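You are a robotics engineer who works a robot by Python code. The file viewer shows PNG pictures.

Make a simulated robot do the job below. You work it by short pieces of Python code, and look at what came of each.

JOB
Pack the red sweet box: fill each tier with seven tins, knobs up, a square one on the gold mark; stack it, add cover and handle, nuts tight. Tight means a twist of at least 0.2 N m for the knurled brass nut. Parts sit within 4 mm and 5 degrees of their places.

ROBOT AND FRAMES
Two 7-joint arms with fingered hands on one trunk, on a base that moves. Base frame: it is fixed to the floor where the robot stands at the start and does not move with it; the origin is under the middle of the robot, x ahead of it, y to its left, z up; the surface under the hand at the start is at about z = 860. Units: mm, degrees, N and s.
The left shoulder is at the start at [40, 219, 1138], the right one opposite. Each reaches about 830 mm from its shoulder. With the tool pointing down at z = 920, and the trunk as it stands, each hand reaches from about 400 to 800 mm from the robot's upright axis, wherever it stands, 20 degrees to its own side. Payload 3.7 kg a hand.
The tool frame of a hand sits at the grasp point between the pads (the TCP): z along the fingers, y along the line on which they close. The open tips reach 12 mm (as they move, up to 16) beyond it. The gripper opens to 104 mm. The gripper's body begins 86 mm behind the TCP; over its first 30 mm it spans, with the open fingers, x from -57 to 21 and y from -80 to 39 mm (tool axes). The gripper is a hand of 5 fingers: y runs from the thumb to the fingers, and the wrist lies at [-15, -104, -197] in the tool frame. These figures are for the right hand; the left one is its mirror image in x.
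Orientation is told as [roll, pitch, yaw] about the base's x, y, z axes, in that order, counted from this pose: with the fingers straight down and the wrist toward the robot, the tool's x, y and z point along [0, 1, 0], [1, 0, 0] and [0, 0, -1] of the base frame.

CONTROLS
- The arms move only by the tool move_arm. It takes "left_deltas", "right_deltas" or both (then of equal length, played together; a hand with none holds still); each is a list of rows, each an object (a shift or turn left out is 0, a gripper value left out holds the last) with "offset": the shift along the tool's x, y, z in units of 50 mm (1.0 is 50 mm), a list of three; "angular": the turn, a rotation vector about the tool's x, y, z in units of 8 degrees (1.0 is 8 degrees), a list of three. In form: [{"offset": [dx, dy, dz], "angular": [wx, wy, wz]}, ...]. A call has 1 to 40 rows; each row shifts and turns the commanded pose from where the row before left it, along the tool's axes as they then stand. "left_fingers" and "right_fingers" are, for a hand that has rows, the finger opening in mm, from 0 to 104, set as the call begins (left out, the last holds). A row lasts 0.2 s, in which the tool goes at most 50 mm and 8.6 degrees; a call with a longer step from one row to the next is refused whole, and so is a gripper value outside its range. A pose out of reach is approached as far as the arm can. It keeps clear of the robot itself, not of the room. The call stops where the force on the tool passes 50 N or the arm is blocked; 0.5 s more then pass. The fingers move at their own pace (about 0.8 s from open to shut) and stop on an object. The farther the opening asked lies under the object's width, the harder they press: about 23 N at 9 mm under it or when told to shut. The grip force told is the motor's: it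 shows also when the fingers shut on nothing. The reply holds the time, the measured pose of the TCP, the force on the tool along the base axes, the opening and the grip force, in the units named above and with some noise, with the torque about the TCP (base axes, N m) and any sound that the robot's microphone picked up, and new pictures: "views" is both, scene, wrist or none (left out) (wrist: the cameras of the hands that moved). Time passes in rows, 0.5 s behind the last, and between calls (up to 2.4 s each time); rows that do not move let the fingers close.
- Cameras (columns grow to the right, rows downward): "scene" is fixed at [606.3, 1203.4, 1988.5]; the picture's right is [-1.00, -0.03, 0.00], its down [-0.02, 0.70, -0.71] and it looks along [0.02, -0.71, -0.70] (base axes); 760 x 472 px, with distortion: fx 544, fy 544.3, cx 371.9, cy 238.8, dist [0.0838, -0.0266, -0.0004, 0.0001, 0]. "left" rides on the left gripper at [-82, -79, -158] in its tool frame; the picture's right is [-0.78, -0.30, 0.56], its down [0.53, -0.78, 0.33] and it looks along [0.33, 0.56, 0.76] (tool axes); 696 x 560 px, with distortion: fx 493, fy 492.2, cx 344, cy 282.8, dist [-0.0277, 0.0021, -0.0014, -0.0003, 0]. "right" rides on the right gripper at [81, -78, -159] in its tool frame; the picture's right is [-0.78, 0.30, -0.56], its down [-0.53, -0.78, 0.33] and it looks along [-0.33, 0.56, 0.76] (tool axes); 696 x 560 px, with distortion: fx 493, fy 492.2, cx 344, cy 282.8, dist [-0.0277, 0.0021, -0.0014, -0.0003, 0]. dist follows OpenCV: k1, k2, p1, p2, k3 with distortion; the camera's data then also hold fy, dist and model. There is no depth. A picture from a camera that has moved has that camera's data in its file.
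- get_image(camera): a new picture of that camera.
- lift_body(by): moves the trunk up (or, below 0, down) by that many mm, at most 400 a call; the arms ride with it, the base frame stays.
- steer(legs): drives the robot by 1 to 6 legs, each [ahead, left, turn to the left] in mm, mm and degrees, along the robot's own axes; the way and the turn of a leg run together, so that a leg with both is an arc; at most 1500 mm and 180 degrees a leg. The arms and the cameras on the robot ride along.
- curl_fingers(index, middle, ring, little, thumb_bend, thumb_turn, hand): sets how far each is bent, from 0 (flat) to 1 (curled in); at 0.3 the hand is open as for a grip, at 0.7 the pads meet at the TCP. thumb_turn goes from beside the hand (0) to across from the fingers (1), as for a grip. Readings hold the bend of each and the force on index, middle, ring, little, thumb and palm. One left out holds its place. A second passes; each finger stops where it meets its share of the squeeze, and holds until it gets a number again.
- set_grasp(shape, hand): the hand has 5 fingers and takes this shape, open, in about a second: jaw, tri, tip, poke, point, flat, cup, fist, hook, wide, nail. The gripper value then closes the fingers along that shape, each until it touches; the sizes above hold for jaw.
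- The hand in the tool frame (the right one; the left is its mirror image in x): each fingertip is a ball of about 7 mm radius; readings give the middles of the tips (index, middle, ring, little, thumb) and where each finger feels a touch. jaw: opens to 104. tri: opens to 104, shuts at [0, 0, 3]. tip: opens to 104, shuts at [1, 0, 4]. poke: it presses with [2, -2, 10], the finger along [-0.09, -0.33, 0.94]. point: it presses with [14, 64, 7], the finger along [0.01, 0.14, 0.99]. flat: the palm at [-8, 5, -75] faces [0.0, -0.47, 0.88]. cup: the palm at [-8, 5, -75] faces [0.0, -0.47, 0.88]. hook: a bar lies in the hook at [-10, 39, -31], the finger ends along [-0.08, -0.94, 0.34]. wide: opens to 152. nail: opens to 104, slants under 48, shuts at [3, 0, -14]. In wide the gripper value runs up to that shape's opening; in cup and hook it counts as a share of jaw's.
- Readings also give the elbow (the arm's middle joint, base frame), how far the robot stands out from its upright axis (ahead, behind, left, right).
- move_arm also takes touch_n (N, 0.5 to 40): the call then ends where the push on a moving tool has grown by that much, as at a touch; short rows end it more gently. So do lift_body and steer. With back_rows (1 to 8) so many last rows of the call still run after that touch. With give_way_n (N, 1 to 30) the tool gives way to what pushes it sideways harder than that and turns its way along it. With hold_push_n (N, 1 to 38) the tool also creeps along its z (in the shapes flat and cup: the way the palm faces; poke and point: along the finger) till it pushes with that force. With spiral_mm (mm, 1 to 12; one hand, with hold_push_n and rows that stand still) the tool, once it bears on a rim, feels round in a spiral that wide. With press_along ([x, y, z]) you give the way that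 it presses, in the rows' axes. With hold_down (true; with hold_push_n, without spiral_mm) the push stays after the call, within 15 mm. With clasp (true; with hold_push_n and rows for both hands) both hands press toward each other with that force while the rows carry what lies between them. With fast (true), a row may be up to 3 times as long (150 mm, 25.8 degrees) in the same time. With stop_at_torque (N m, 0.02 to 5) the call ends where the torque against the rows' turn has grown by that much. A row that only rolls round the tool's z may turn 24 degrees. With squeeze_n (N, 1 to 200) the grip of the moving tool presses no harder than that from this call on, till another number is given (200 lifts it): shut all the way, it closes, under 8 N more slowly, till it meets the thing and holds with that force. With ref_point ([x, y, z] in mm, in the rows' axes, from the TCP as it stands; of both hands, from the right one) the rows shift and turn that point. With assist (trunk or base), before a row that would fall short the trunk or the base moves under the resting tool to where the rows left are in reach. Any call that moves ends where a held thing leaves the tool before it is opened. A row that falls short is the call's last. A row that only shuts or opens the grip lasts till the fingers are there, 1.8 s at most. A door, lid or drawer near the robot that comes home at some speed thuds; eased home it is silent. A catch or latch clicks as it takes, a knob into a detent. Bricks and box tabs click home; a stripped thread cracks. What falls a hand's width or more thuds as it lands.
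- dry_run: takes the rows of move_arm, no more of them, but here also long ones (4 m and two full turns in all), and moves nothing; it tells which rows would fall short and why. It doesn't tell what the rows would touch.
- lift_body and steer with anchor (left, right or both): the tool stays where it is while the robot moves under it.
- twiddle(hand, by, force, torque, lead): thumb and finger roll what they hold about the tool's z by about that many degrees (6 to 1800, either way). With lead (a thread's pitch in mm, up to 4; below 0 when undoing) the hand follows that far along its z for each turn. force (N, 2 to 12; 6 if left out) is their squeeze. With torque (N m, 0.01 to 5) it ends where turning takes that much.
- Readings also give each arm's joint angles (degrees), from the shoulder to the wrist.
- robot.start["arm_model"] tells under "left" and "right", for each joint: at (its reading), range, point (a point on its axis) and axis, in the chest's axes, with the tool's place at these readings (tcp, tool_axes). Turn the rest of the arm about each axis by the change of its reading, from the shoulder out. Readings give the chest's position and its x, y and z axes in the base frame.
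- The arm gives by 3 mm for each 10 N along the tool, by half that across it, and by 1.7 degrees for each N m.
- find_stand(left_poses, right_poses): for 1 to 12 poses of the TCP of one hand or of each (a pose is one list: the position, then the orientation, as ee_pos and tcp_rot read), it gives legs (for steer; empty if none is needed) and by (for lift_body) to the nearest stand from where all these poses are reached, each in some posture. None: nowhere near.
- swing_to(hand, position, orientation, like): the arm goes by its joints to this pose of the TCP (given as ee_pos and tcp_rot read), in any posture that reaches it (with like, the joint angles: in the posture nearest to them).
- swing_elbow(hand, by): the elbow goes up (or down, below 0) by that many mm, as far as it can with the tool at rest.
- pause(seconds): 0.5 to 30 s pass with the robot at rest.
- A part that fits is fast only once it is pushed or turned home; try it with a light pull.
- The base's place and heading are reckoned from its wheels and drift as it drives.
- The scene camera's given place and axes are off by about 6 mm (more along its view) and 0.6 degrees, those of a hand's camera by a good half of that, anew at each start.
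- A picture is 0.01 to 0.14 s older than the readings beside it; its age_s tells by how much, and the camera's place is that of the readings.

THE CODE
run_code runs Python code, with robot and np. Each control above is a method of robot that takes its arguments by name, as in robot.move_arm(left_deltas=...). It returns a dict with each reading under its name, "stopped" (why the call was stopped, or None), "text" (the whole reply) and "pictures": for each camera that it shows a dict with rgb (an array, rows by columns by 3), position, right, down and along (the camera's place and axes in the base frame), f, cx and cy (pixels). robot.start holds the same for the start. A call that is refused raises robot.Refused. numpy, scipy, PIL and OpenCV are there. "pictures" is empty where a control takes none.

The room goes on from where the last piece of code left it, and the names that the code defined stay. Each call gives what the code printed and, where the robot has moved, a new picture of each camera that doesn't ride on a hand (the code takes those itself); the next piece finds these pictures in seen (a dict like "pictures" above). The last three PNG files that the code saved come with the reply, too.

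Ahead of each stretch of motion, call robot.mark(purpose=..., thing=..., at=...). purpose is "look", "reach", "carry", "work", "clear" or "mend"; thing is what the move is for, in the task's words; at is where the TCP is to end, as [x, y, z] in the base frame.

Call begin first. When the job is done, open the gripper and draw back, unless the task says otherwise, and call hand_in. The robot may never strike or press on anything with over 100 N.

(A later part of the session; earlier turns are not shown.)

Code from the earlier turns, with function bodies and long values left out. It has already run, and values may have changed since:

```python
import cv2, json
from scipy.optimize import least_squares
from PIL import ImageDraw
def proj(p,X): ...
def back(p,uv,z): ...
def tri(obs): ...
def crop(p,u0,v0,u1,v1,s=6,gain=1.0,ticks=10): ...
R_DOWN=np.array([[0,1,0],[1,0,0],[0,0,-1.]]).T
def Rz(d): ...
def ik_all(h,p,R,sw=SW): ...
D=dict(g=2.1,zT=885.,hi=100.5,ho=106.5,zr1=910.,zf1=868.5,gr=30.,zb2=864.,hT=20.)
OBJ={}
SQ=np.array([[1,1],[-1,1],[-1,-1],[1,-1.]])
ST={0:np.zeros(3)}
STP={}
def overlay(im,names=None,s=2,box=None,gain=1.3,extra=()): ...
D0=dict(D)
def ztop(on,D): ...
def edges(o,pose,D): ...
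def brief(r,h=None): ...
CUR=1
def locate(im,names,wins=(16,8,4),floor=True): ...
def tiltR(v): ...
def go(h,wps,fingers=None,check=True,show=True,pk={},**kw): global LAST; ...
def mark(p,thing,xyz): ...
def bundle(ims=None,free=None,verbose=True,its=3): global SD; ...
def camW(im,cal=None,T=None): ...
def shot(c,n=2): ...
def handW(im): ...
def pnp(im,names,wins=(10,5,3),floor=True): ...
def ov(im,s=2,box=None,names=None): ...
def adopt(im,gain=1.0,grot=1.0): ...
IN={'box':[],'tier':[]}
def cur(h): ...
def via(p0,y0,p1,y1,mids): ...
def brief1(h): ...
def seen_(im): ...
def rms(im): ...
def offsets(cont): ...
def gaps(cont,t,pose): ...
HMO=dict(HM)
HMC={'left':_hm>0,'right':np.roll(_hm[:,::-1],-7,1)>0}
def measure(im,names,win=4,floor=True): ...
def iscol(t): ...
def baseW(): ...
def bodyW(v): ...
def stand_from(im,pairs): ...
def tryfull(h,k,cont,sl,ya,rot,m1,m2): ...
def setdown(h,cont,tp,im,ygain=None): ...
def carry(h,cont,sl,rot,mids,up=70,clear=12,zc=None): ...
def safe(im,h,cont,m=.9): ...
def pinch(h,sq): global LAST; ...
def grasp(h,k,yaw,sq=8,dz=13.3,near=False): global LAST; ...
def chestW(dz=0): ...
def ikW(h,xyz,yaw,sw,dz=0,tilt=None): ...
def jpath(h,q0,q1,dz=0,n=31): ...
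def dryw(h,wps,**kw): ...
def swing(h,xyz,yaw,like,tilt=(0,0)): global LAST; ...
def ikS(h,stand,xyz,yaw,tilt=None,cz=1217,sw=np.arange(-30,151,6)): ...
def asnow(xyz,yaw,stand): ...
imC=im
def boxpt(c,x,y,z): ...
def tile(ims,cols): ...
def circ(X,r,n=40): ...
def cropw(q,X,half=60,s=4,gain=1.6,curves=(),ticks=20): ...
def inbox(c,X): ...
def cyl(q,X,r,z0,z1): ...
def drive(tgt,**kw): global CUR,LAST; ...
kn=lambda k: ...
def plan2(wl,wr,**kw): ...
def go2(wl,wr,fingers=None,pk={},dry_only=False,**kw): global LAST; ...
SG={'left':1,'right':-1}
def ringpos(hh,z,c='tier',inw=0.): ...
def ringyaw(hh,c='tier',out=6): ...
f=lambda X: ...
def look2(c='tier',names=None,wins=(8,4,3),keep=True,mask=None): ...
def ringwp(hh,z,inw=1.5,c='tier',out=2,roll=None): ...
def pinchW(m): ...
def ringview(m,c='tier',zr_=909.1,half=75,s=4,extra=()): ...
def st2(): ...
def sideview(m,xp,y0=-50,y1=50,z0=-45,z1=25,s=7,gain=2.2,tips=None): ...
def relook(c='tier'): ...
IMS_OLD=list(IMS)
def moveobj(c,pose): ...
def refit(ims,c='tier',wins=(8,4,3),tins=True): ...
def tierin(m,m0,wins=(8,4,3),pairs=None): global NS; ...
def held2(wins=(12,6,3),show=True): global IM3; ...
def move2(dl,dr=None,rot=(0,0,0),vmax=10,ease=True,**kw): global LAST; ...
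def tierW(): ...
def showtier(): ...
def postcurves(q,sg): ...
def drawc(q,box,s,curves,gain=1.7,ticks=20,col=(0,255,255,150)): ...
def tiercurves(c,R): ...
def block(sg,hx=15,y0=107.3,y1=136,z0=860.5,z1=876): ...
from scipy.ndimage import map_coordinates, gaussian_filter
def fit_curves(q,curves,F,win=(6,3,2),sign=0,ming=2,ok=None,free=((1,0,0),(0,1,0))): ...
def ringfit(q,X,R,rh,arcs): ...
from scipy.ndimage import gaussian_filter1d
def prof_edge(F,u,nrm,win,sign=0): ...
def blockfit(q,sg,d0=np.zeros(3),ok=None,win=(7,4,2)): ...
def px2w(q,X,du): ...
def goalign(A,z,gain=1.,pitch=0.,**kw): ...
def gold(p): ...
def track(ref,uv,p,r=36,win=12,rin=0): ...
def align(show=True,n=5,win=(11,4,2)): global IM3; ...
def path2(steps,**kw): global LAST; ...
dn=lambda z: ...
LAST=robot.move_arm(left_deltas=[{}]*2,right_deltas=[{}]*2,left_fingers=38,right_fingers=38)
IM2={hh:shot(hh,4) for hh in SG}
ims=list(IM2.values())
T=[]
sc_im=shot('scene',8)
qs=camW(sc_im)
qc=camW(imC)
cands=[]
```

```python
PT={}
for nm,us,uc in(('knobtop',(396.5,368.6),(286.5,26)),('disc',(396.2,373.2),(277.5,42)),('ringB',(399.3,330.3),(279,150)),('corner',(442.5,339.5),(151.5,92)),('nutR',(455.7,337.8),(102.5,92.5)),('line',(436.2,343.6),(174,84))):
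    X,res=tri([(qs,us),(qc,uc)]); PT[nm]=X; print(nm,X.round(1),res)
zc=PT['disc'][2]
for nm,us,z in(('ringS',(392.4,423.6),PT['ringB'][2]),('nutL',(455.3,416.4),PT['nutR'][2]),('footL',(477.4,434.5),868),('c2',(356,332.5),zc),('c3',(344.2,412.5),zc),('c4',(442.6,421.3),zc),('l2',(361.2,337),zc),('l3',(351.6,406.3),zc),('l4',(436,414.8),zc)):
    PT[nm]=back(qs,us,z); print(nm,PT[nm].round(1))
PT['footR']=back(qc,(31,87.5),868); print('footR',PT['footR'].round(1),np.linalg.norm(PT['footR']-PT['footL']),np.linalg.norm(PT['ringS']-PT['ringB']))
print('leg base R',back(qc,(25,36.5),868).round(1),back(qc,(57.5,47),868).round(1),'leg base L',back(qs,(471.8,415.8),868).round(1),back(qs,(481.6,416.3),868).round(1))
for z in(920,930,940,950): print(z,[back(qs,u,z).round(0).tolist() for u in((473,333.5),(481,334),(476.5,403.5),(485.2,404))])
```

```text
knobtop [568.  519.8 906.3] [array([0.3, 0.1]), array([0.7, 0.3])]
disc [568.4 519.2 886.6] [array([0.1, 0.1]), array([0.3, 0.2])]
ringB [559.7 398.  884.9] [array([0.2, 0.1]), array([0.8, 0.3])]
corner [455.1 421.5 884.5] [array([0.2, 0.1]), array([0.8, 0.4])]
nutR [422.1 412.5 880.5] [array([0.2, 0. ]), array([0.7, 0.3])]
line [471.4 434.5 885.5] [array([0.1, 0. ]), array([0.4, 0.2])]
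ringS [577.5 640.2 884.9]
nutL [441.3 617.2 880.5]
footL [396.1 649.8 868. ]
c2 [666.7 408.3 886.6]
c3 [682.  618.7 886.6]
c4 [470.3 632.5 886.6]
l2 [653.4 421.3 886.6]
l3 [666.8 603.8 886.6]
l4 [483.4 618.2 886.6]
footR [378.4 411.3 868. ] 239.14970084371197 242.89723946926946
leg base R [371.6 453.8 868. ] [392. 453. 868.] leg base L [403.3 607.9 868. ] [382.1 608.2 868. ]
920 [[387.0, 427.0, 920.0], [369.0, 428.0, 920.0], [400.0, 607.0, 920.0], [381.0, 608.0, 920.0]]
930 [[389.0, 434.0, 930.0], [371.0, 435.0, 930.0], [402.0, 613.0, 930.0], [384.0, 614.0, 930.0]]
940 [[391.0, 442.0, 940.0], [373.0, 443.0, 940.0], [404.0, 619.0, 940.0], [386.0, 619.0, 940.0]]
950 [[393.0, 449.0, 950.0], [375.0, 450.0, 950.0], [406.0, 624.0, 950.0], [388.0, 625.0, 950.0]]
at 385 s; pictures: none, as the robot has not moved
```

```python
SWG=np.arange(-6,115,8.)
def mg(hh,st,xyz,yaw,cz=1217,tilt=None,ret=False):
    C=Rz(st[2]); c=np.r_[np.array(st[:2])+C[:2,:2]@[3,0],cz]; R=Rz(yaw)@(np.eye(3) if tilt is None else tilt)@R_DOWN; o=ik_all(hh,C.T@(np.array(xyz,float)-c),C.T@R,SWG)
    if o is None: return -99
    Qs,m,el,d=o; mm=np.minimum(m[0],(606-d)*1.2); j=mm.argmax()
    return (mm[j],Qs[0,j].round().astype(int).tolist(),int(d),SWG[j]) if ret else mm[j]
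KN=np.array([568.4,519.3,892]); BX=np.r_[OBJ['box']['pose'][:2],978]; HB=np.array([387,531,925.]); NR=np.array([422,412,874.]); NL=np.array([441,617,874.])
res=[]
for y in range(60,520,40):
  for x in (43+.068*y,43+.068*y-35):
    for hd in range(-40,51,10):
      st=(x,y,hd)
      for hh in SG:
        bst=(-99,0)
        for ps in range(-180,180,15):
            a=mg(hh,st,BX,ps)
            if a<=bst[0]: continue
            b_=min(mg(hh,st,KN,ps+178),mg(hh,st,KN+[0,0,110],ps+178))
            if min(a,b_)>bst[0]: bst=(min(a,b_),ps)
        if bst[0]>0: res.append((round(bst[0]),hh,np.round(st).astype(int).tolist(),bst[1],round(min(mg('left',st,HB,-4),mg('left',st,BX+[0,0,80],-2))),round(min(mg('right',st,HB,-4),mg('right',st,BX+[0,0,80],-2))),round(mg('left',st,boxpt('box',0,121.5,985),-2)),round(mg('right',st,boxpt('box',0,-121.5,985),-2))))
for r in sorted(res,reverse=True)[:45]: print(r)
```

```text
(34, 'right', [74, 460, 10], -45, -99, 18, -99, 62)
(34, 'right', [37, 420, 20], -45, -99, 23, -99, 48)
(33, 'right', [77, 500, 10], -45, -99, 11, -99, 62)
(33, 'right', [77, 500, 0], -60, -99, 16, -99, 63)
(33, 'right', [42, 500, 20], -45, -99, 8, -99, 51)
(33, 'right', [42, 500, 10], -60, -99, 14, -99, 61)
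(33, 'right', [39, 460, 20], -45, -99, 15, -99, 50)
(32, 'right', [77, 500, 20], -45, -99, 5, -99, 44)
(32, 'right', [74, 460, 20], -45, -99, 12, -99, 43)
(32, 'right', [72, 420, 10], -45, -99, 18, -99, 57)
(32, 'right', [37, 420, 10], -60, -99, 21, -99, 64)
(31, 'right', [72, 420, 20], -30, -99, 20, -99, 42)
(31, 'right', [42, 500, 0], -75, -99, 21, -99, 51)
(31, 'right', [39, 460, 30], -30, -99, 8, -99, 38)
(31, 'right', [39, 460, 10], -60, -99, 22, -99, 65)
(30, 'right', [69, 380, 20], -30, -99, 19, -99, 44)
(30, 'right', [42, 500, 30], -30, -99, 1, -99, 37)
(30, 'right', [37, 420, 30], -30, -99, 16, -99, 38)
(30, 'right', [34, 380, 30], -30, -99, 22, -99, 36)
(29, 'right', [77, 500, 30], -30, -99, -99, -99, 34)
(28, 'right', [74, 460, 30], -30, -99, 6, -99, 33)
(28, 'right', [74, 460, 0], -60, -99, 17, -99, 63)
(28, 'right', [42, 500, 40], -30, -99, -99, -99, 32)
(28, 'right', [39, 460, 0], -75, -99, 20, -99, 60)
(28, 'right', [34, 380, 20], -45, -99, 23, -99, 51)
(27, 'right', [77, 500, 40], -15, -99, -99, -99, 30)
(27, 'right', [77, 500, -10], -90, -99, 19, -99, 50)
(27, 'right', [74, 460, 40], -15, -99, -99, -99, 28)
(27, 'right', [72, 420, 50], 0, -99, 1, -99, 26)
(27, 'right', [72, 420, 0], -75, -99, 13, -9, 63)
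(27, 'right', [69, 380, 10], -60, -99, 14, -99, 51)
(27, 'right', [39, 460, 40], -15, -99, 2, -99, 30)
(26, 'right', [74, 460, 50], -15, -99, -99, -99, 23)
(26, 'right', [72, 420, 40], -15, -99, 7, -99, 28)
(26, 'right', [72, 420, 30], -15, -99, 13, -99, 34)
(26, 'right', [66, 340, 20], -45, -99, 16, -99, 41)
(26, 'right', [42, 500, 50], -30, -99, -99, -99, 26)
(26, 'right', [39, 460, 50], -15, -99, -99, -99, 26)
(26, 'right', [37, 420, 40], -15, -99, 9, -99, 31)
(26, 'right', [34, 380, 40], -15, -99, 16, -99, 31)
(26, 'right', [31, 340, 30], -45, -99, 24, -99, 38)
(25, 'right', [69, 380, 50], 0, -99, 4, -99, 24)
(25, 'right', [69, 380, 30], -30, -99, 17, -99, 34)
(25, 'right', [66, 340, 30], -30, -99, 21, -99, 32)
(25, 'right', [37, 420, 50], -15, -99, 2, -99, 27)
at 385 s; pictures: none, as the robot has not moved
```

```python
res=[]
PL=boxpt('box',0,121.5,982); PR=boxpt('box',0,-121.5,982); L2K=np.r_[OBJ['tier_L2']['pose'][:2],951]
for y in range(260,460,20):
  for x in (40+.068*y,40+.068*y-25):
    for hd in range(-20,21,5):
      st=(x,y,hd); bst=(-99,0)
      for ps in range(-100,-20,10):
          a=min(mg('right',st,BX,ps),mg('right',st,KN,ps+178),mg('right',st,KN+[0,0,110],ps+178))
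          if a>bst[0]: bst=(a,ps)
      hb=min(mg('right',st,HB,-4),mg('right',st,HB+[0,0,140],-4),mg('right',st,BX+[0,0,80],-2)); hl=min(mg('left',st,HB,-4),mg('left',st,BX+[0,0,80],-2))
      v=[bst[0],max(hb,hl),mg('left',st,PL,-5),mg('right',st,PR,-2),max(mg('left',st,NL,yy) for yy in(-90,-60,-30,0)),max(mg('right',st,NR,yy) for yy in(90,60,30,0)),max(mg('right',st,L2K,yy) for yy in(-20,0,20))]
      res.append((round(min(v)),np.round(st).astype(int).tolist(),bst[1],np.round(v).astype(int).tolist()))
for r in sorted(res,reverse=True)[:14]: print(r)
print()
for r in sorted(res,key=lambda r:-min(r[3][0],r[3][1],r[3][6]))[:10]: print(r)
```

```text
(9, [67, 400, -5], -90, [20, 9, 9, 60, 32, 38, 61])
(9, [44, 420, -10], -90, [10, 9, 9, 56, 32, 46, 42])
(8, [70, 440, -15], -90, [11, 8, 16, 55, 22, 43, 45])
(8, [69, 420, -10], -100, [18, 8, 12, 60, 27, 40, 55])
(7, [70, 440, -10], -90, [20, 11, 7, 61, 26, 39, 54])
(7, [41, 380, -5], -100, [15, 7, 10, 59, 39, 45, 56])
(6, [64, 360, 0], -90, [18, 6, 9, 58, 39, 38, 63])
(5, [67, 400, -10], -100, [15, 5, 17, 60, 29, 42, 54])
(5, [66, 380, 0], -80, [21, 9, 5, 60, 37, 35, 64])
(5, [66, 380, -5], -90, [16, 5, 13, 60, 34, 40, 60])
(5, [63, 340, 5], -80, [21, 7, 5, 52, 45, 36, 63])
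(5, [60, 300, 10], -80, [19, 5, 6, 45, 48, 37, 62])
(5, [42, 400, -10], -90, [5, 6, 14, 60, 34, 42, 44])
(5, [39, 360, 0], -90, [16, 8, 5, 60, 45, 43, 60])

(-99, [45, 440, 5], -60, [28, 21, -99, 65, 43, 31, 62])
(-99, [44, 420, 10], -60, [31, 20, -99, 64, 49, 29, 65])
(-99, [45, 440, 10], -50, [33, 20, -99, 65, 48, 27, 66])
(-99, [41, 380, 15], -60, [28, 19, -99, 55, 51, 28, 68])
(-99, [42, 400, 10], -60, [30, 19, -99, 61, 50, 30, 64])
(-99, [42, 400, 15], -50, [30, 19, -99, 58, 53, 26, 68])
(-99, [44, 420, 15], -50, [32, 19, -99, 61, 54, 25, 68])
(-99, [45, 440, 15], -50, [33, 19, -99, 61, 53, 23, 68])
(-99, [38, 340, 20], -60, [25, 18, -99, 48, 52, 28, 61])
(-99, [39, 360, 20], -50, [26, 18, -99, 50, 50, 26, 62])
at 385 s; pictures: none, as the robot has not moved
```

```python
mark('clear','upper tier on the lower tier',bodyW((430,300,1060)))
go2([(bodyW((430,300,1060)),0.)],[((665,45,1015),-5.)],fingers=None,pk=dict(vmax=36,wmax=5))
mark('mend','large blue tin in the upper tier',L2K)
FS=(45,420,12.); drive(FS,anchor='right'); brief(LAST)
im=shot('right',3); im['mask']=HMO['right']; overlay(im,['tier']+IN['tier'],s=2).save('/tmp/a.png')
```

```text
t 387.9  F [-0.6, -0.2, 0.4] op 42.7 ff [0.1, 0.0, 0.0, 0.1, 0.0, 0.1] q [77, 78, -70, 130, 63, -75, 55] el [104, 599, 1218] []
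 t 387.9  F [0.1, 0.4, -0.2] op 41.7 ff [0.0, 0.0, 0.0, 0.0, 0.0, 0.1] q [76, -1, -57, 46, 31, -74, 44] el [315, -128, 1159] []
leg [107. 335.  13.] stopped None base [ 45.4 415.5  11.2] chest z 1227.1
t 395.5 stopped: None base [66.1, 413.3, 10.3] chest [68.2, 408.7, 1227.1]
  left [434.2, 776.4, 1057.2] [0.0, -0.3, 11.1] F [0.2, 0.7, -0.4] M [0.0, 0.0, -0.03] op 42.7 grip 0.1 q [77, 78, -70, 130, 63, -75, 55] el [94, 950, 1218]
  right [675.7, 15.6, 1013.4] [0.0, 0.0, -6.2] F [0.4, -0.2, 0.8] M [0.01, -0.02, 0.0] op 41.7 grip 0.1 q [46, 70, -36, 89, 59, -68, 29] el [292, -72, 1154]
at 396 s; pictures: scene, a.png
```

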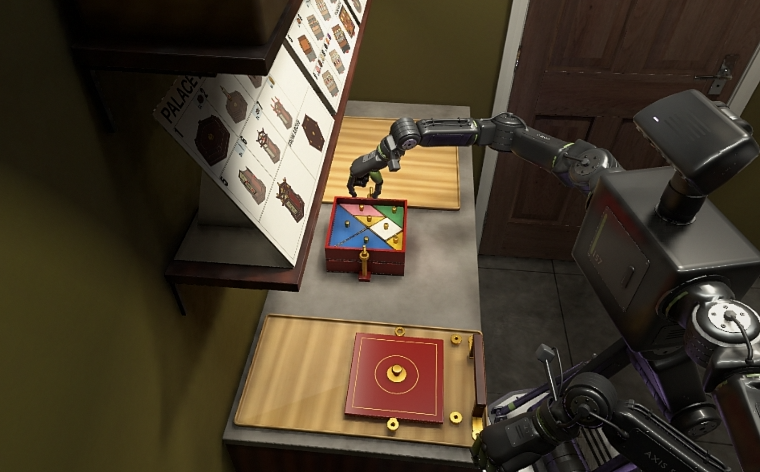

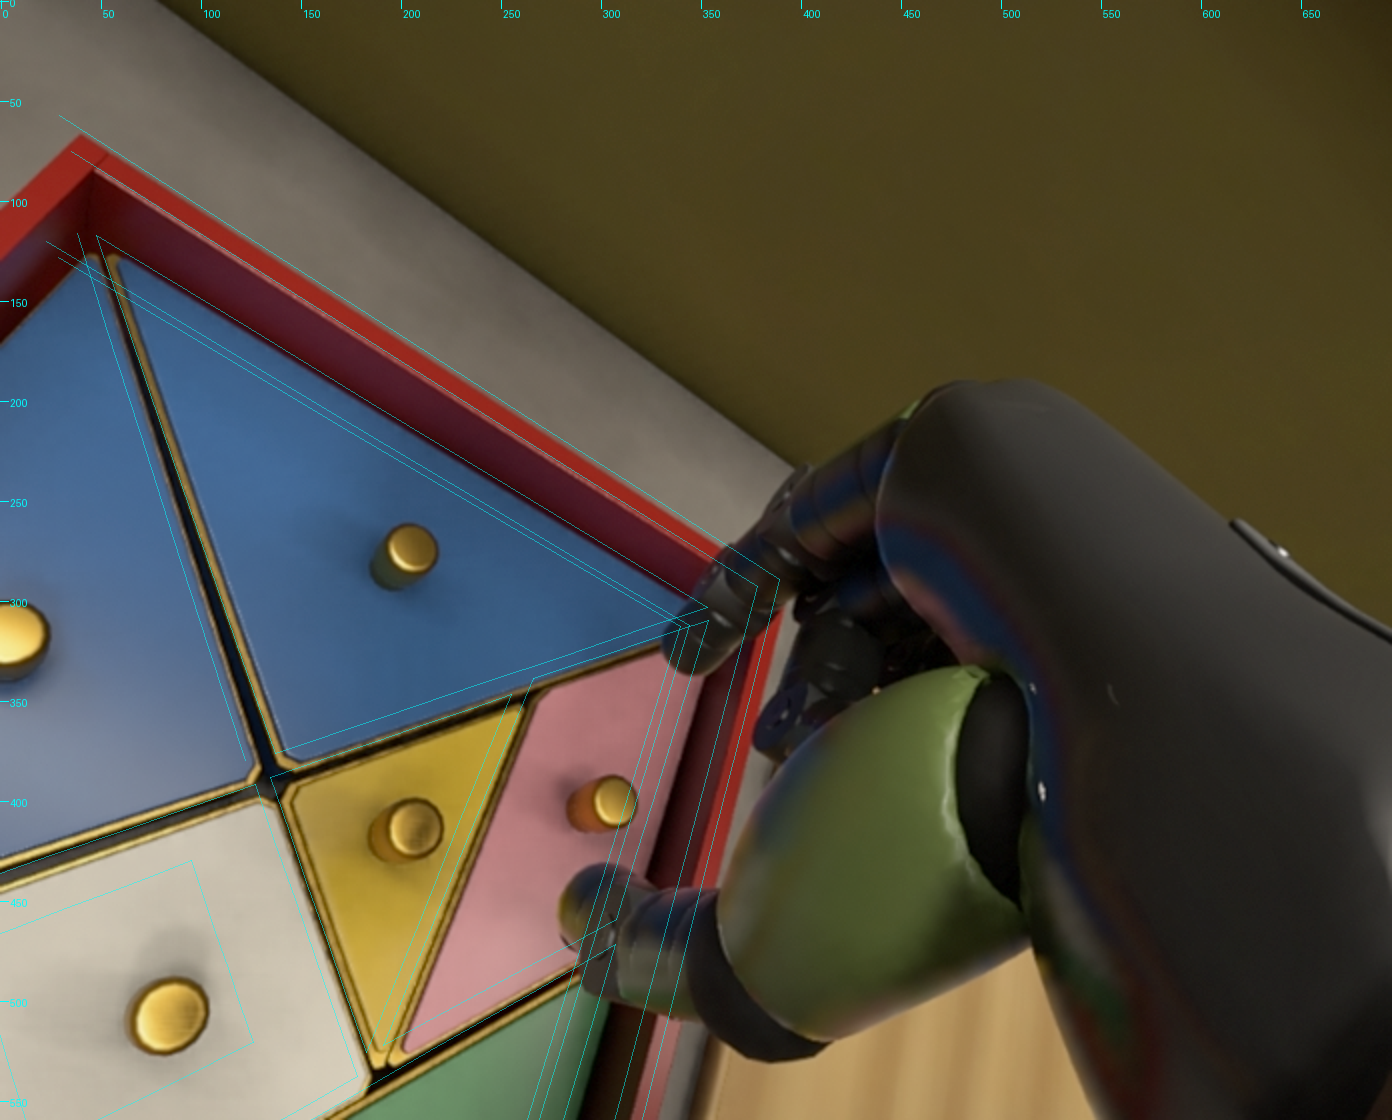

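```python
h='right'
stand_from(im,[(kn('tier_L2'),(206,273)),(kn('tier_S2'),(208,413)),(kn('tier_P'),(308,399)),(kn('tier_Sq'),(86,506))])
names=['tier']+IN['tier']; locate(im,names,wins=(5,3),floor=False); pnp(im,names,wins=(4,3),floor=False); print(seen_(im),rms(im),im['n'].round(2))
TIM=ims+[im]; bundle(TIM,free=lambda b:b[0]=='n' or (b[0]=='o' and b[1].startswith('tier_')),verbose=False); offsets('tier'); print(ST[CUR],baseW(),im['n'].round(2))
```

```text
stand [-21.38   4.21   1.09] 1.0
stand [-19.     7.25   0.8 ] {'tier_L2': 3, 'tier_S2': 3, 'tier_Sq': 2, 'tier_M': 2, 'tier_P': 2, 'tier_L1': 3, 'tier': 6}
{'tier_L2': 3, 'tier_S2': 3, 'tier_Sq': 2, 'tier_M': 2, 'tier_P': 2, 'tier_L1': 3, 'tier': 6} 0.59 [ 0.33 -0.32 -1.22  0.01 -0.01  0.01]
  tier_L2 [ 0.7 -2.7] -0.04
  tier_S2 [-1.1 -1.4] -0.32
  tier_S1 [1.1 1.5] -0.07
  tier_Sq [-0.7 -2.2] -0.1
  tier_M [ 0.7 -1.2] -0.1
  tier_P [ 0.8 -0.5] -0.75
  tier_L1 [ 0.8 -1.1] -0.97
[-18.99723461   7.25229929   0.80413391] [ 47.10276539 420.55229929  11.10413391] [ 0.38 -0.25 -1.51  0.01 -0.    0.03]
at 396 s; pictures: none, as the robot has not moved
```

```python
Rb=Rz(OBJ['tier']['pose'][2]); K2=np.r_[OBJ['tier_L2']['pose'][:2],ztop('tier',D)+14.5]; yw=OBJ['tier']['pose'][2]
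adopt(im,gain=.7); mark('mend','large blue tin in the upper tier',K2+Rb@[0,-8,0])
go(h,[(K2+Rb@[0,-20,28],yw),(K2+Rb@[0,-17,1],yw)],fingers=0,squeeze_n=3,pk=dict(vmax=16,rad=12),show=False); brief1(h)
im=shot(h,3); im['mask']=HMO[h]|HMC[h]; pnp(im,names,wins=(8,4,3),floor=False); print(seen_(im),rms(im),(Rb.T@(handW(im)[0]-K2)).round(1),LAST['right_fingertips'][0],LAST['right_fingertips'][4])
ov(im,s=2).save('/tmp/a.png')
```

```text
adopt [-2.1 -0.3  1.9] [-0.    0.01  0.1 ] vs reading [-2.1 -0.3  1.9] n [ 0.4 -0.2 -1.5]
 t 398.1  F [0.5, -0.5, -0.3] op 0.0 ff [0.0, 0.0, 0.0, 0.0, 0.1, 0.0] q [48, 58, -39, 77, 52, -63, 24] el [319, -24, 1120] []
{'tier_L2': 3, 'tier_S2': 2, 'tier_P': 2, 'tier_L1': 3, 'tier': 6} 0.58 [  0.3 -15.4   1.5] [1.6, 3.6, 3.7] [0.9, -7.7, 3.0]
at 398 s; pictures: scene, a.png
```

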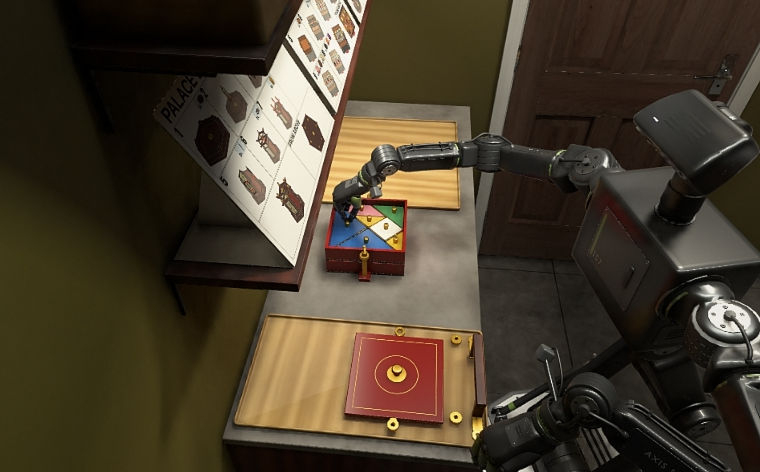

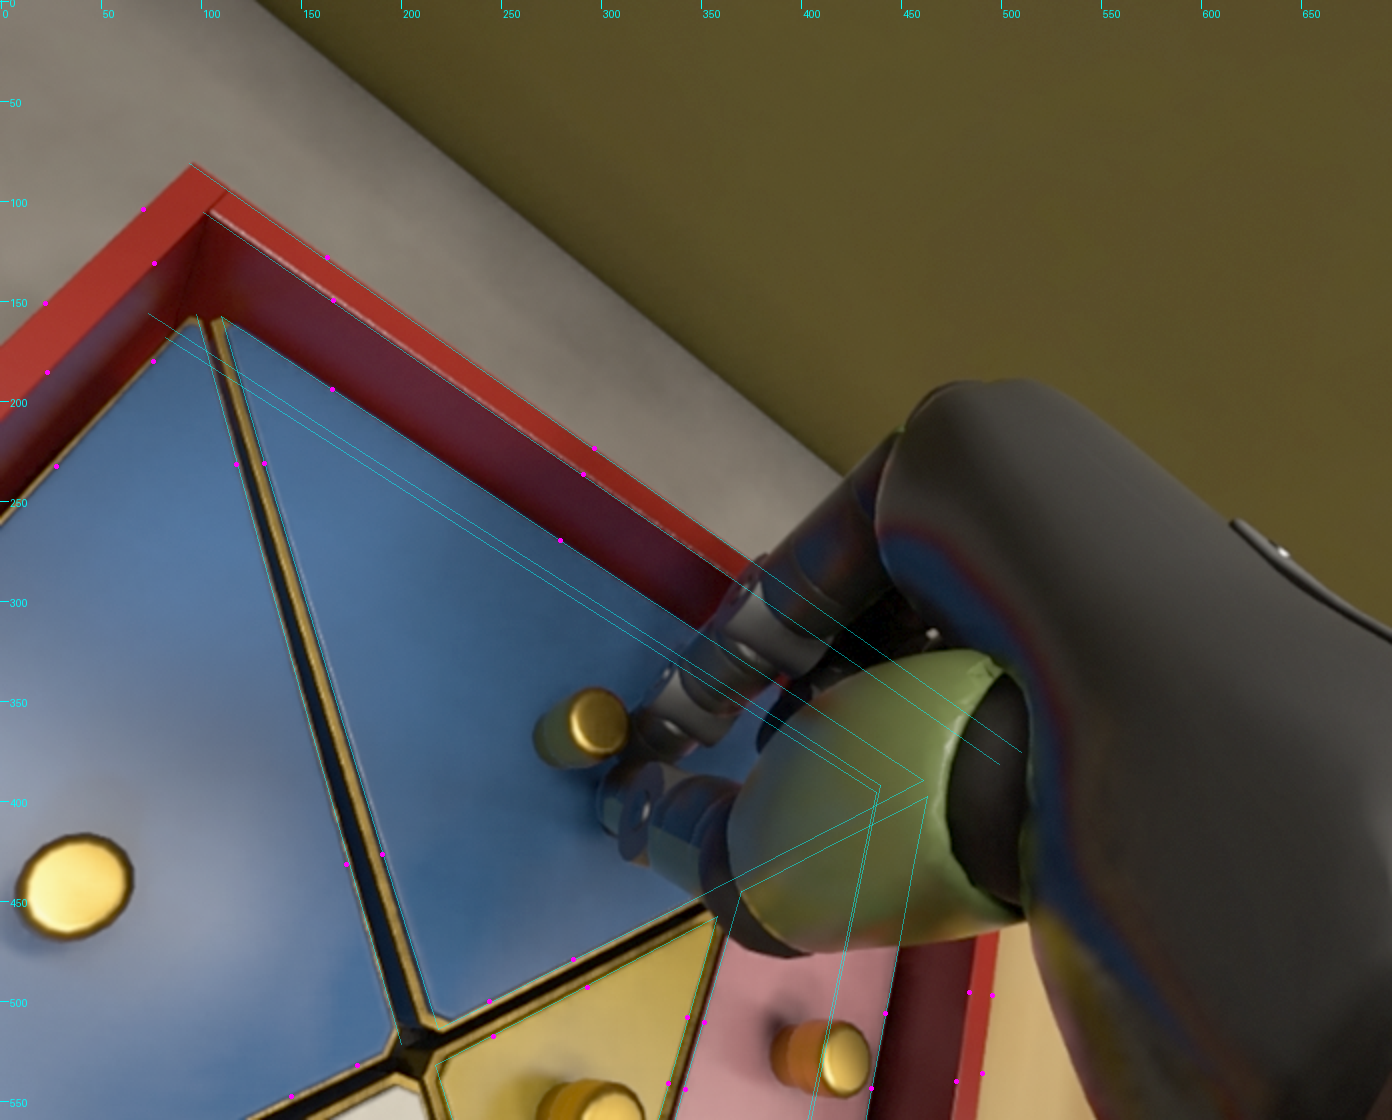

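```python
def refitL2(show=True):
    global im
    im=shot(h,3); im['mask']=HMO[h]|HMC[h]
    for w in(8,4,3):
        measure(im,names,win=w,floor=False); bundle([im],free=lambda b:b[0]=='n' or b==('o','tier_L2'),verbose=False)
    print(seen_(im),rms(im),(Rb.T@(handW(im)[0]-K2)).round(1)); offsets('tier')
    if show: ov(im,s=2,box=(0,60,520,560)).save('/tmp/a.png')
adopt(im,gain=.8); go(h,[(K2+Rb@[1.6,-13,0],yw),(K2+Rb@[1.4,-10.1,0],yw)],pk=dict(vmax=1.5,rad=1,ease=False),touch_n=4,show=False); brief1(h); refitL2()
```

```text
adopt [0.4 1.6 0.5] [-0.25  0.1  -0.12] vs reading [-2.7  0.9  0.7] n [ 0.7  1.3 -2.3]
 t 399.5  F [0.3, -0.5, -0.7] op 0.0 ff [0.0, 0.0, 0.0, 0.0, 0.0, 0.0] q [48, 58, -39, 77, 52, -64, 24] el [321, -21, 1120] []
{'tier_L2': 3, 'tier_S2': 2, 'tier_P': 2, 'tier_L1': 3, 'tier': 6} 1.02 [  0.6 -10.8  -0. ]
  tier_L2 [0.2 1.4] -1.11
  tier_S2 [-1.1 -1.4] -0.32
  tier_S1 [1.1 1.5] -0.07
  tier_Sq [-0.7 -2.2] -0.1
  tier_M [ 0.7 -1.2] -0.1
  tier_P [ 0.8 -0.5] -0.75
  tier_L1 [ 0.8 -1.1] -0.97
at 400 s; pictures: scene, a.png
```

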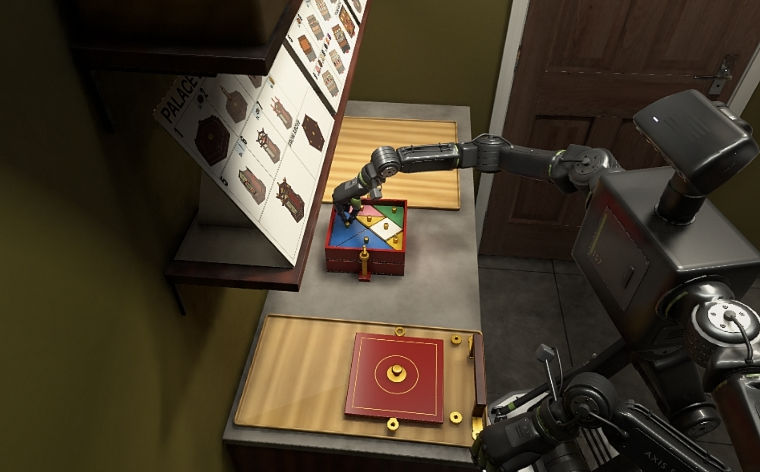

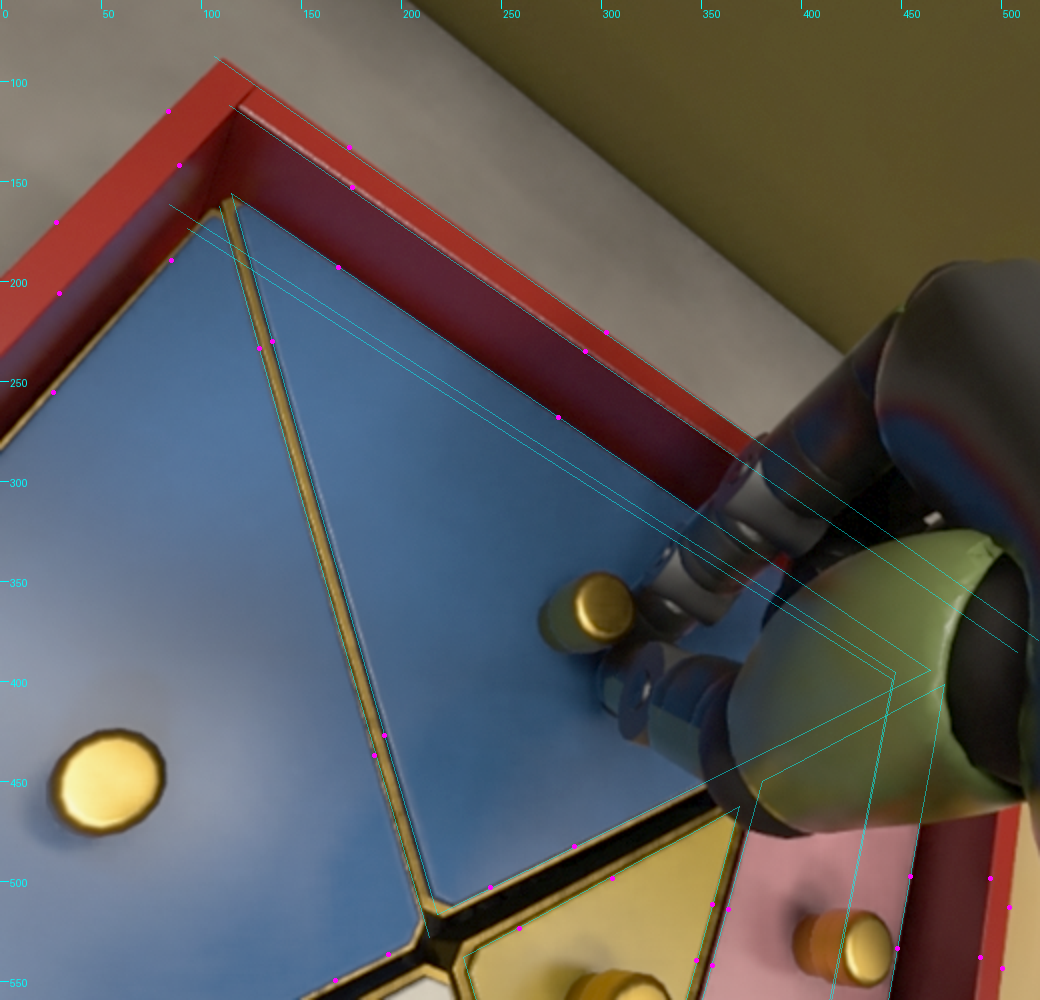

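```python
for w in(4,3):
    measure(im,names,win=w,floor=False); bundle([im],free=lambda b:b[0]=='n' or b in(('o','tier_L2'),('o','tier_L1')),verbose=False)
print(rms(im)); offsets('tier')
p0,y0,t0=cur(h)
for ya in(120,130,140):
    print(ya,mg(h,baseW(),KN,ya,ret=True),mg(h,baseW(),BX,ya-178,ret=True))
    s0=p0+[0,-4,75]
    dryw(h,[(s0,y0)]+via(s0,y0,KN+[0,0,90],ya,[(640,280,1040)])+[(KN,ya),(KN+[0,0,100],ya)]+via(KN+[0,0,100],ya,BX+[0,0,75],ya-178,[(560,380,1050)])+[(BX,ya-178)],vmax=70,wmax=15,rad=10,ease=False)
```

```text
0.56
  tier_L2 [0.  1.8] -1.14
  tier_S2 [-1.1 -1.4] -0.32
  tier_S1 [1.1 1.5] -0.07
  tier_Sq [-0.7 -2.2] -0.1
  tier_M [ 0.7 -1.2] -0.1
  tier_P [ 0.8 -0.5] -0.75
  tier_L1 [ 0.9 -0.2] -1.19
120 (np.float64(35.83314755490072), [78, 13, -93, 52, 121, -68, -80], 565, np.float64(90.0)) (np.float64(30.192045655736294), [103, 58, -117, 91, 60, -83, 107], 455, np.float64(106.0))
25 every row is in reach | right fingertips at the last pose, as now bent (base frame): [[668.0, 67.0, 973.0], [655.0, 68.0, 1030.0], [640.0, 61.0, 1037.0], [629.0, 56.0, 1043.0], [661.0, 75.0, 974.0]]
130 (np.float64(28.533751101065217), [70, 6, -69, 43, 100, -85, -88], 582, np.float64(66.0)) (np.float64(33.07793826019925), [94, 64, -103, 94, 54, -82, 95], 444, np.float64(98.0))
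26 every row is in reach | right fingertips at the last pose, as now bent (base frame): [[668.0, 67.0, 973.0], [656.0, 67.0, 1030.0], [641.0, 57.0, 1037.0], [632.0, 50.0, 1043.0], [660.0, 74.0, 974.0]]
140 (np.float64(9.577767685650315), [63, -8, -24, 31, 53, -104, -104], 598, np.float64(18.0)) (np.float64(39.73222213903259), [95, 67, -104, 96, 53, -75, 87], 436, np.float64(98.0))
26 every row is in reach | right fingertips at the last pose, as now bent (base frame): [[669.0, 68.0, 973.0], [656.0, 65.0, 1030.0], [644.0, 53.0, 1037.0], [636.0, 44.0, 1043.0], [659.0, 73.0, 974.0]]
at 400 s; pictures: scene
```

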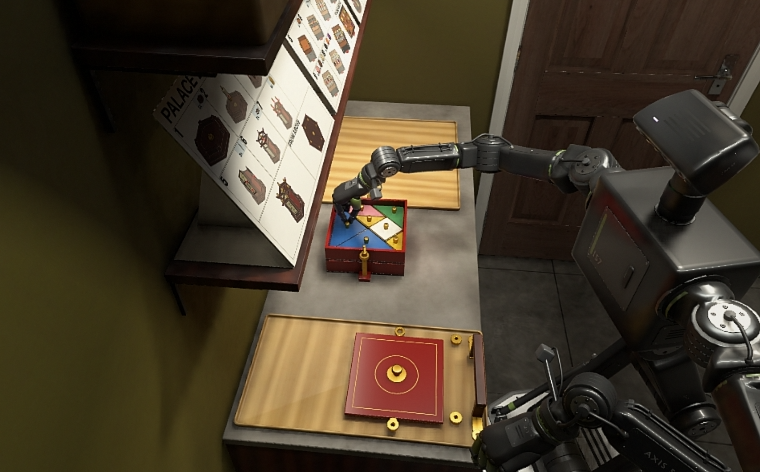

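```python
mark('clear','large blue tin in the upper tier',p0+[0,0,75])
go(h,[(p0+[0,-3,6],y0),(p0+[-5,5,78],y0+4)],pk=dict(vmax=25,rad=5),show=False)
mark('reach','cover',KN)
LAST=robot.set_grasp(shape='tri',hand='right'); p0,y0,t0=cur(h); YA=122.
go(h,via(p0,y0,KN+[0,0,95],YA,[(640,280,1040)])+[(KN+[0,0,50],YA)],fingers=44,squeeze_n=16,show=False); brief1(h)
im=shot(h,4); crop(im['p'],0,0,696,560,2,1.5,ticks=50).save('/tmp/a.png'); imK=im
```

```text
t 406.5  F [0.4, -0.3, -0.3] op 43.6 ff [0.1, 0.0, 0.0, 0.1, 0.1, 0.1] q [65, 9, -55, 56, 88, -88, -73] el [421, 230, 1108] []
at 407 s; pictures: scene, a.png
```

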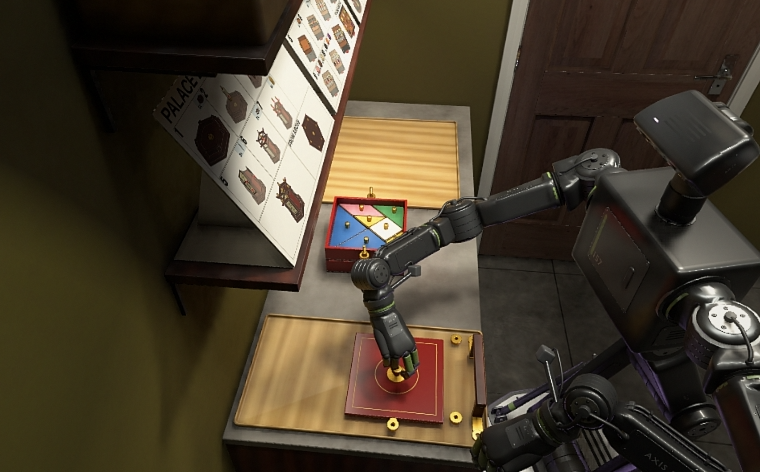

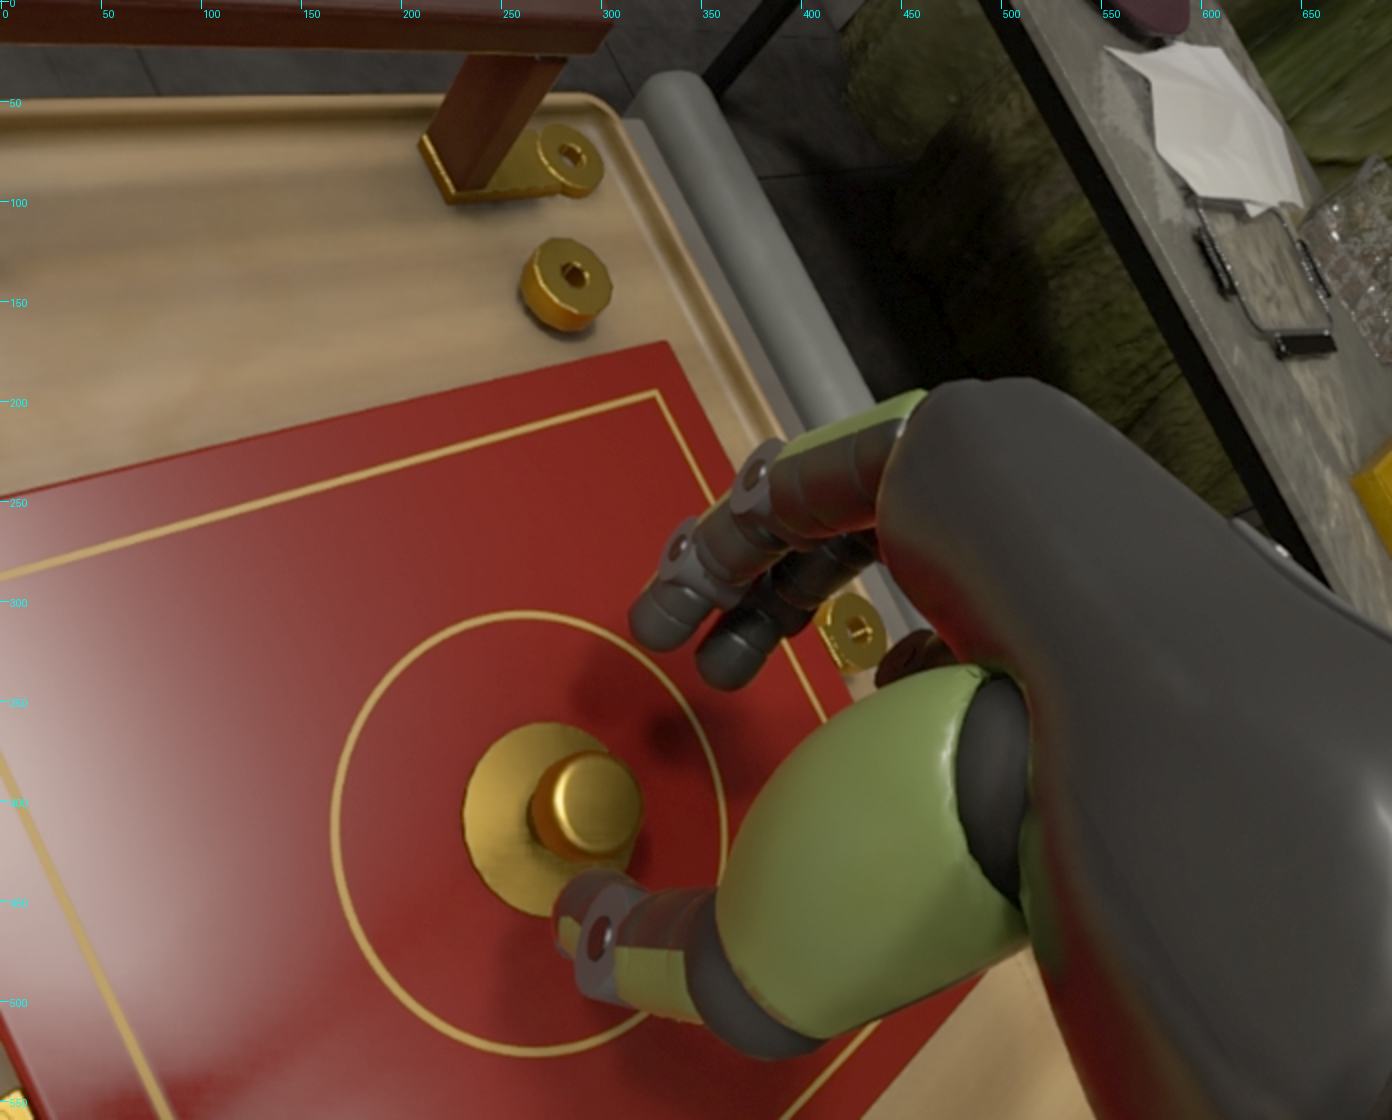

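```python
CV=dict(ho=107.2,hl=92.,rc=50.,hk=20.,rk=11.,hh=10.)
def cov_pts(CV,n=40):
    "sample points (cover frame, z=0 at its top), tangents, kind"
    P=[];T=[];K=[]
    for kind,hw in((0,CV['hl']),(2,CV['ho'])):
        for i in range(4):
            a,b=SQ[i]*hw,SQ[(i+1)%4]*hw; t=np.linspace(.04,.96,n)[:,None]; P.append(np.c_[a+t*(b-a),np.zeros(n)]); T.append(np.tile(np.r_[(b-a)/np.linalg.norm(b-a),0],(n,1))); K.append(np.full(n,kind))
    an=np.linspace(0,2*np.pi,2*n,endpoint=False); P.append(np.c_[CV['rc']*np.cos(an),CV['rc']*np.sin(an),0*an]); T.append(np.c_[-np.sin(an),np.cos(an),0*an]); K.append(np.full(2*n,1))
    return np.concatenate(P),np.concatenate(T),np.concatenate(K)
def poseM(x): return Rz(x[3])@tiltR([x[4],x[5],0]),np.array(x[:3])
def ridge(F,u,n,win,wd):
    s=np.arange(-win-wd*2,win+wd*2+.01,.25); P=u[:,None,:]+s[None,:,None]*n[:,None,:]; V=map_coordinates(F,[P[...,1],P[...,0]],order=1,mode='nearest')
    V=gaussian_filter1d(V,wd*4/2.2,axis=1); k=int(round(wd*2*4)); Rr=V[:,k:-k]-np.maximum(V[:,:-2*k],V[:,2*k:])*.5-(V[:,:-2*k]+V[:,2*k:])*.25; s=s[k:-k]
    j=np.clip(Rr.argmax(1),1,len(s)-2); i=np.arange(len(u)); W=V[:,k:-k]-(V[:,:-2*k]+V[:,2*k:])*.5; a,b,c=W[i,j-1],W[i,j],W[i,j+1]
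    return s[j]+.25*np.clip(.5*(a-c)/(a-2*b+c-1e-9),-3,3),Rr[i,j],(j>1)&(j<len(s)-2)
def cov_meas(q,x,win,mask=None,wd=2.,minr=8,edges_=True):
    R,c=poseM(x); P,T,K=cov_pts(CV); X=P@R.T+c; u=proj(q,X); t=proj(q,X+T@R.T)-u; t/=np.linalg.norm(t,axis=1,keepdims=True)+1e-9; n=np.c_[-t[:,1],t[:,0]]
    H,W=q['rgb'].shape[:2]; ok=(u[:,0]>6)&(u[:,0]<W-6)&(u[:,1]>6)&(u[:,1]<H-6)
    if mask is not None: ok&=~mask[np.clip(u[:,1],0,H-1).astype(int),np.clip(u[:,0],0,W-1).astype(int)]
    a=q['rgb'].astype(float); F=100*(2*a[...,1]-a[...,2]-.5*a[...,0])/(a[...,0]+30); o=np.zeros(len(u)); good=np.zeros(len(u),bool)
    m=ok&(K<2)
    if m.any(): oo,g,k=ridge(F,u[m],n[m],win,wd); o[m]=oo; good[m]=k&(g>minr)
    out=np.cross(T,[0,0,1.]); out*=np.sign((out*P).sum(1))[:,None]; v=q['position']-X; m=ok&(K==2)&(((out@R.T)*v).sum(1)/np.linalg.norm(v,axis=1)<-.05)
    if m.any() and edges_:
        n[m]*=np.sign(((proj(q,X[m]+out[m]@R.T)-u[m])*n[m]).sum(1))[:,None]; F2=gaussian_filter(100*(a[...,0]-a[...,1])/(a[...,0]+a[...,1]+10),.5); oo,g,k=prof_edge(F2,u[m],n[m],win,-1); o[m]=oo; good[m]=k&(g>2)
    return dict(i=np.where(good)[0],u=(u+o[:,None]*n)[good],n=n[good],K=K[good])
def cov_res(q,x,m,cv=None):
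    R,c=poseM(x); P=cov_pts(cv or CV)[0][m['i']]; return ((proj(q,P@R.T+c)-m['u'])*m['n']).sum(1)
def cov_fit(q,x0,sig,wins=(14,7,3),mask=None,dims=False,**kw):
    x=np.array(x0,float)
    for w in wins:
        m=cov_meas(q,x,w,mask,**kw)
        def f(z):
            cv=dict(CV,hl=z[6],rc=z[7]) if dims else CV; r=cov_res(q,z[:6],m,cv)/.4; return np.r_[np.sign(r)*np.sqrt(4*np.log1p(r*r/4)),(z[:6]-x0)/sig]
        s=least_squares(f,np.r_[x,CV['hl'],CV['rc']] if dims else x); x=s.x[:6]
        if dims: CV['hl'],CV['rc']=s.x[6:]
    r=cov_res(q,x,m); print('  cover',x.round(2),'pts',np.bincount(m['K'],minlength=3),'med',np.median(abs(r)).round(2),'out',(abs(r)>1.2).sum()); return x,m
def cov_curves(x,q=None):
    R,c=poseM(x); out=[np.c_[np.r_[SQ,SQ[:1]]*hw,np.zeros(5)] for hw in(CV['hl'],CV['ho'])]; out=[np.linspace(V[i],V[i+1],12) for V in out for i in range(4)]
    out+=[circ((0,0,0),CV['rc']),circ((0,0,CV['hk']),CV['rk']),circ((0,0,CV['hk']-CV['hh']),CV['rk'])]
    for sg,rh in((-1,6.9),(1,4.9)): out+=[circ((0,sg*121.5,CV.get('zr',0)),12),circ((0,sg*121.5,CV.get('zr',0)),rh)]
    return [V@R.T+c for V in out]
def drawm(q,box,s,curves,pts=None,**kw):
    cs=[]
    for V in curves:
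        k=(proj(q,V)>-3000).all(1)
        if k.sum()>1: cs.append(V[k])
    I=drawc(q,box,s,cs,**kw); dd=ImageDraw.Draw(I)
    for p_ in ([] if pts is None else (pts-box[:2]+.5)*s): dd.ellipse([p_[0]-1.5,p_[1]-1.5,p_[0]+1.5,p_[1]+1.5],fill=(255,0,255))
    return I
q=camW(dict(imK,n=np.zeros(6))); HM3=cv2.dilate((HMO['right']|HMC['right']).astype(np.uint8),np.ones((25,25),np.uint8))>0
for nm,uv in(('disc',(276,410)),('corner',(333.5,170.5)),('line',(328,196.5)),('ringS',(429,314))): print(nm,back(q,uv,882).round(1))
c0=back(q,(276,410),882)
xk,m=cov_fit(q,np.r_[c0,-4.2,0,0],np.array([10,10,5,3,.3,.3]),mask=HM3,dims=True); print(CV)
drawm(q,(0,0,696,560),2,cov_curves(xk),m['u'],ticks=50,gain=1.4).save('/tmp/a.png')
```

```text
disc [572.3 521.7 882. ]
corner [472.9 635.8 882. ]
line [486.8 620.5 882. ]
ringS [580.2 645.  882. ]
  cover [571.38 521.34 882.99  -4.14  -0.41   0.03] pts [63 48 49] med 0.07 out 0
{'ho': 107.2, 'hl': np.float64(91.92328745357626), 'rc': np.float64(49.67453149610195), 'hk': 20.0, 'rk': 11.0, 'hh': 10.0}
at 407 s; pictures: a.png
```

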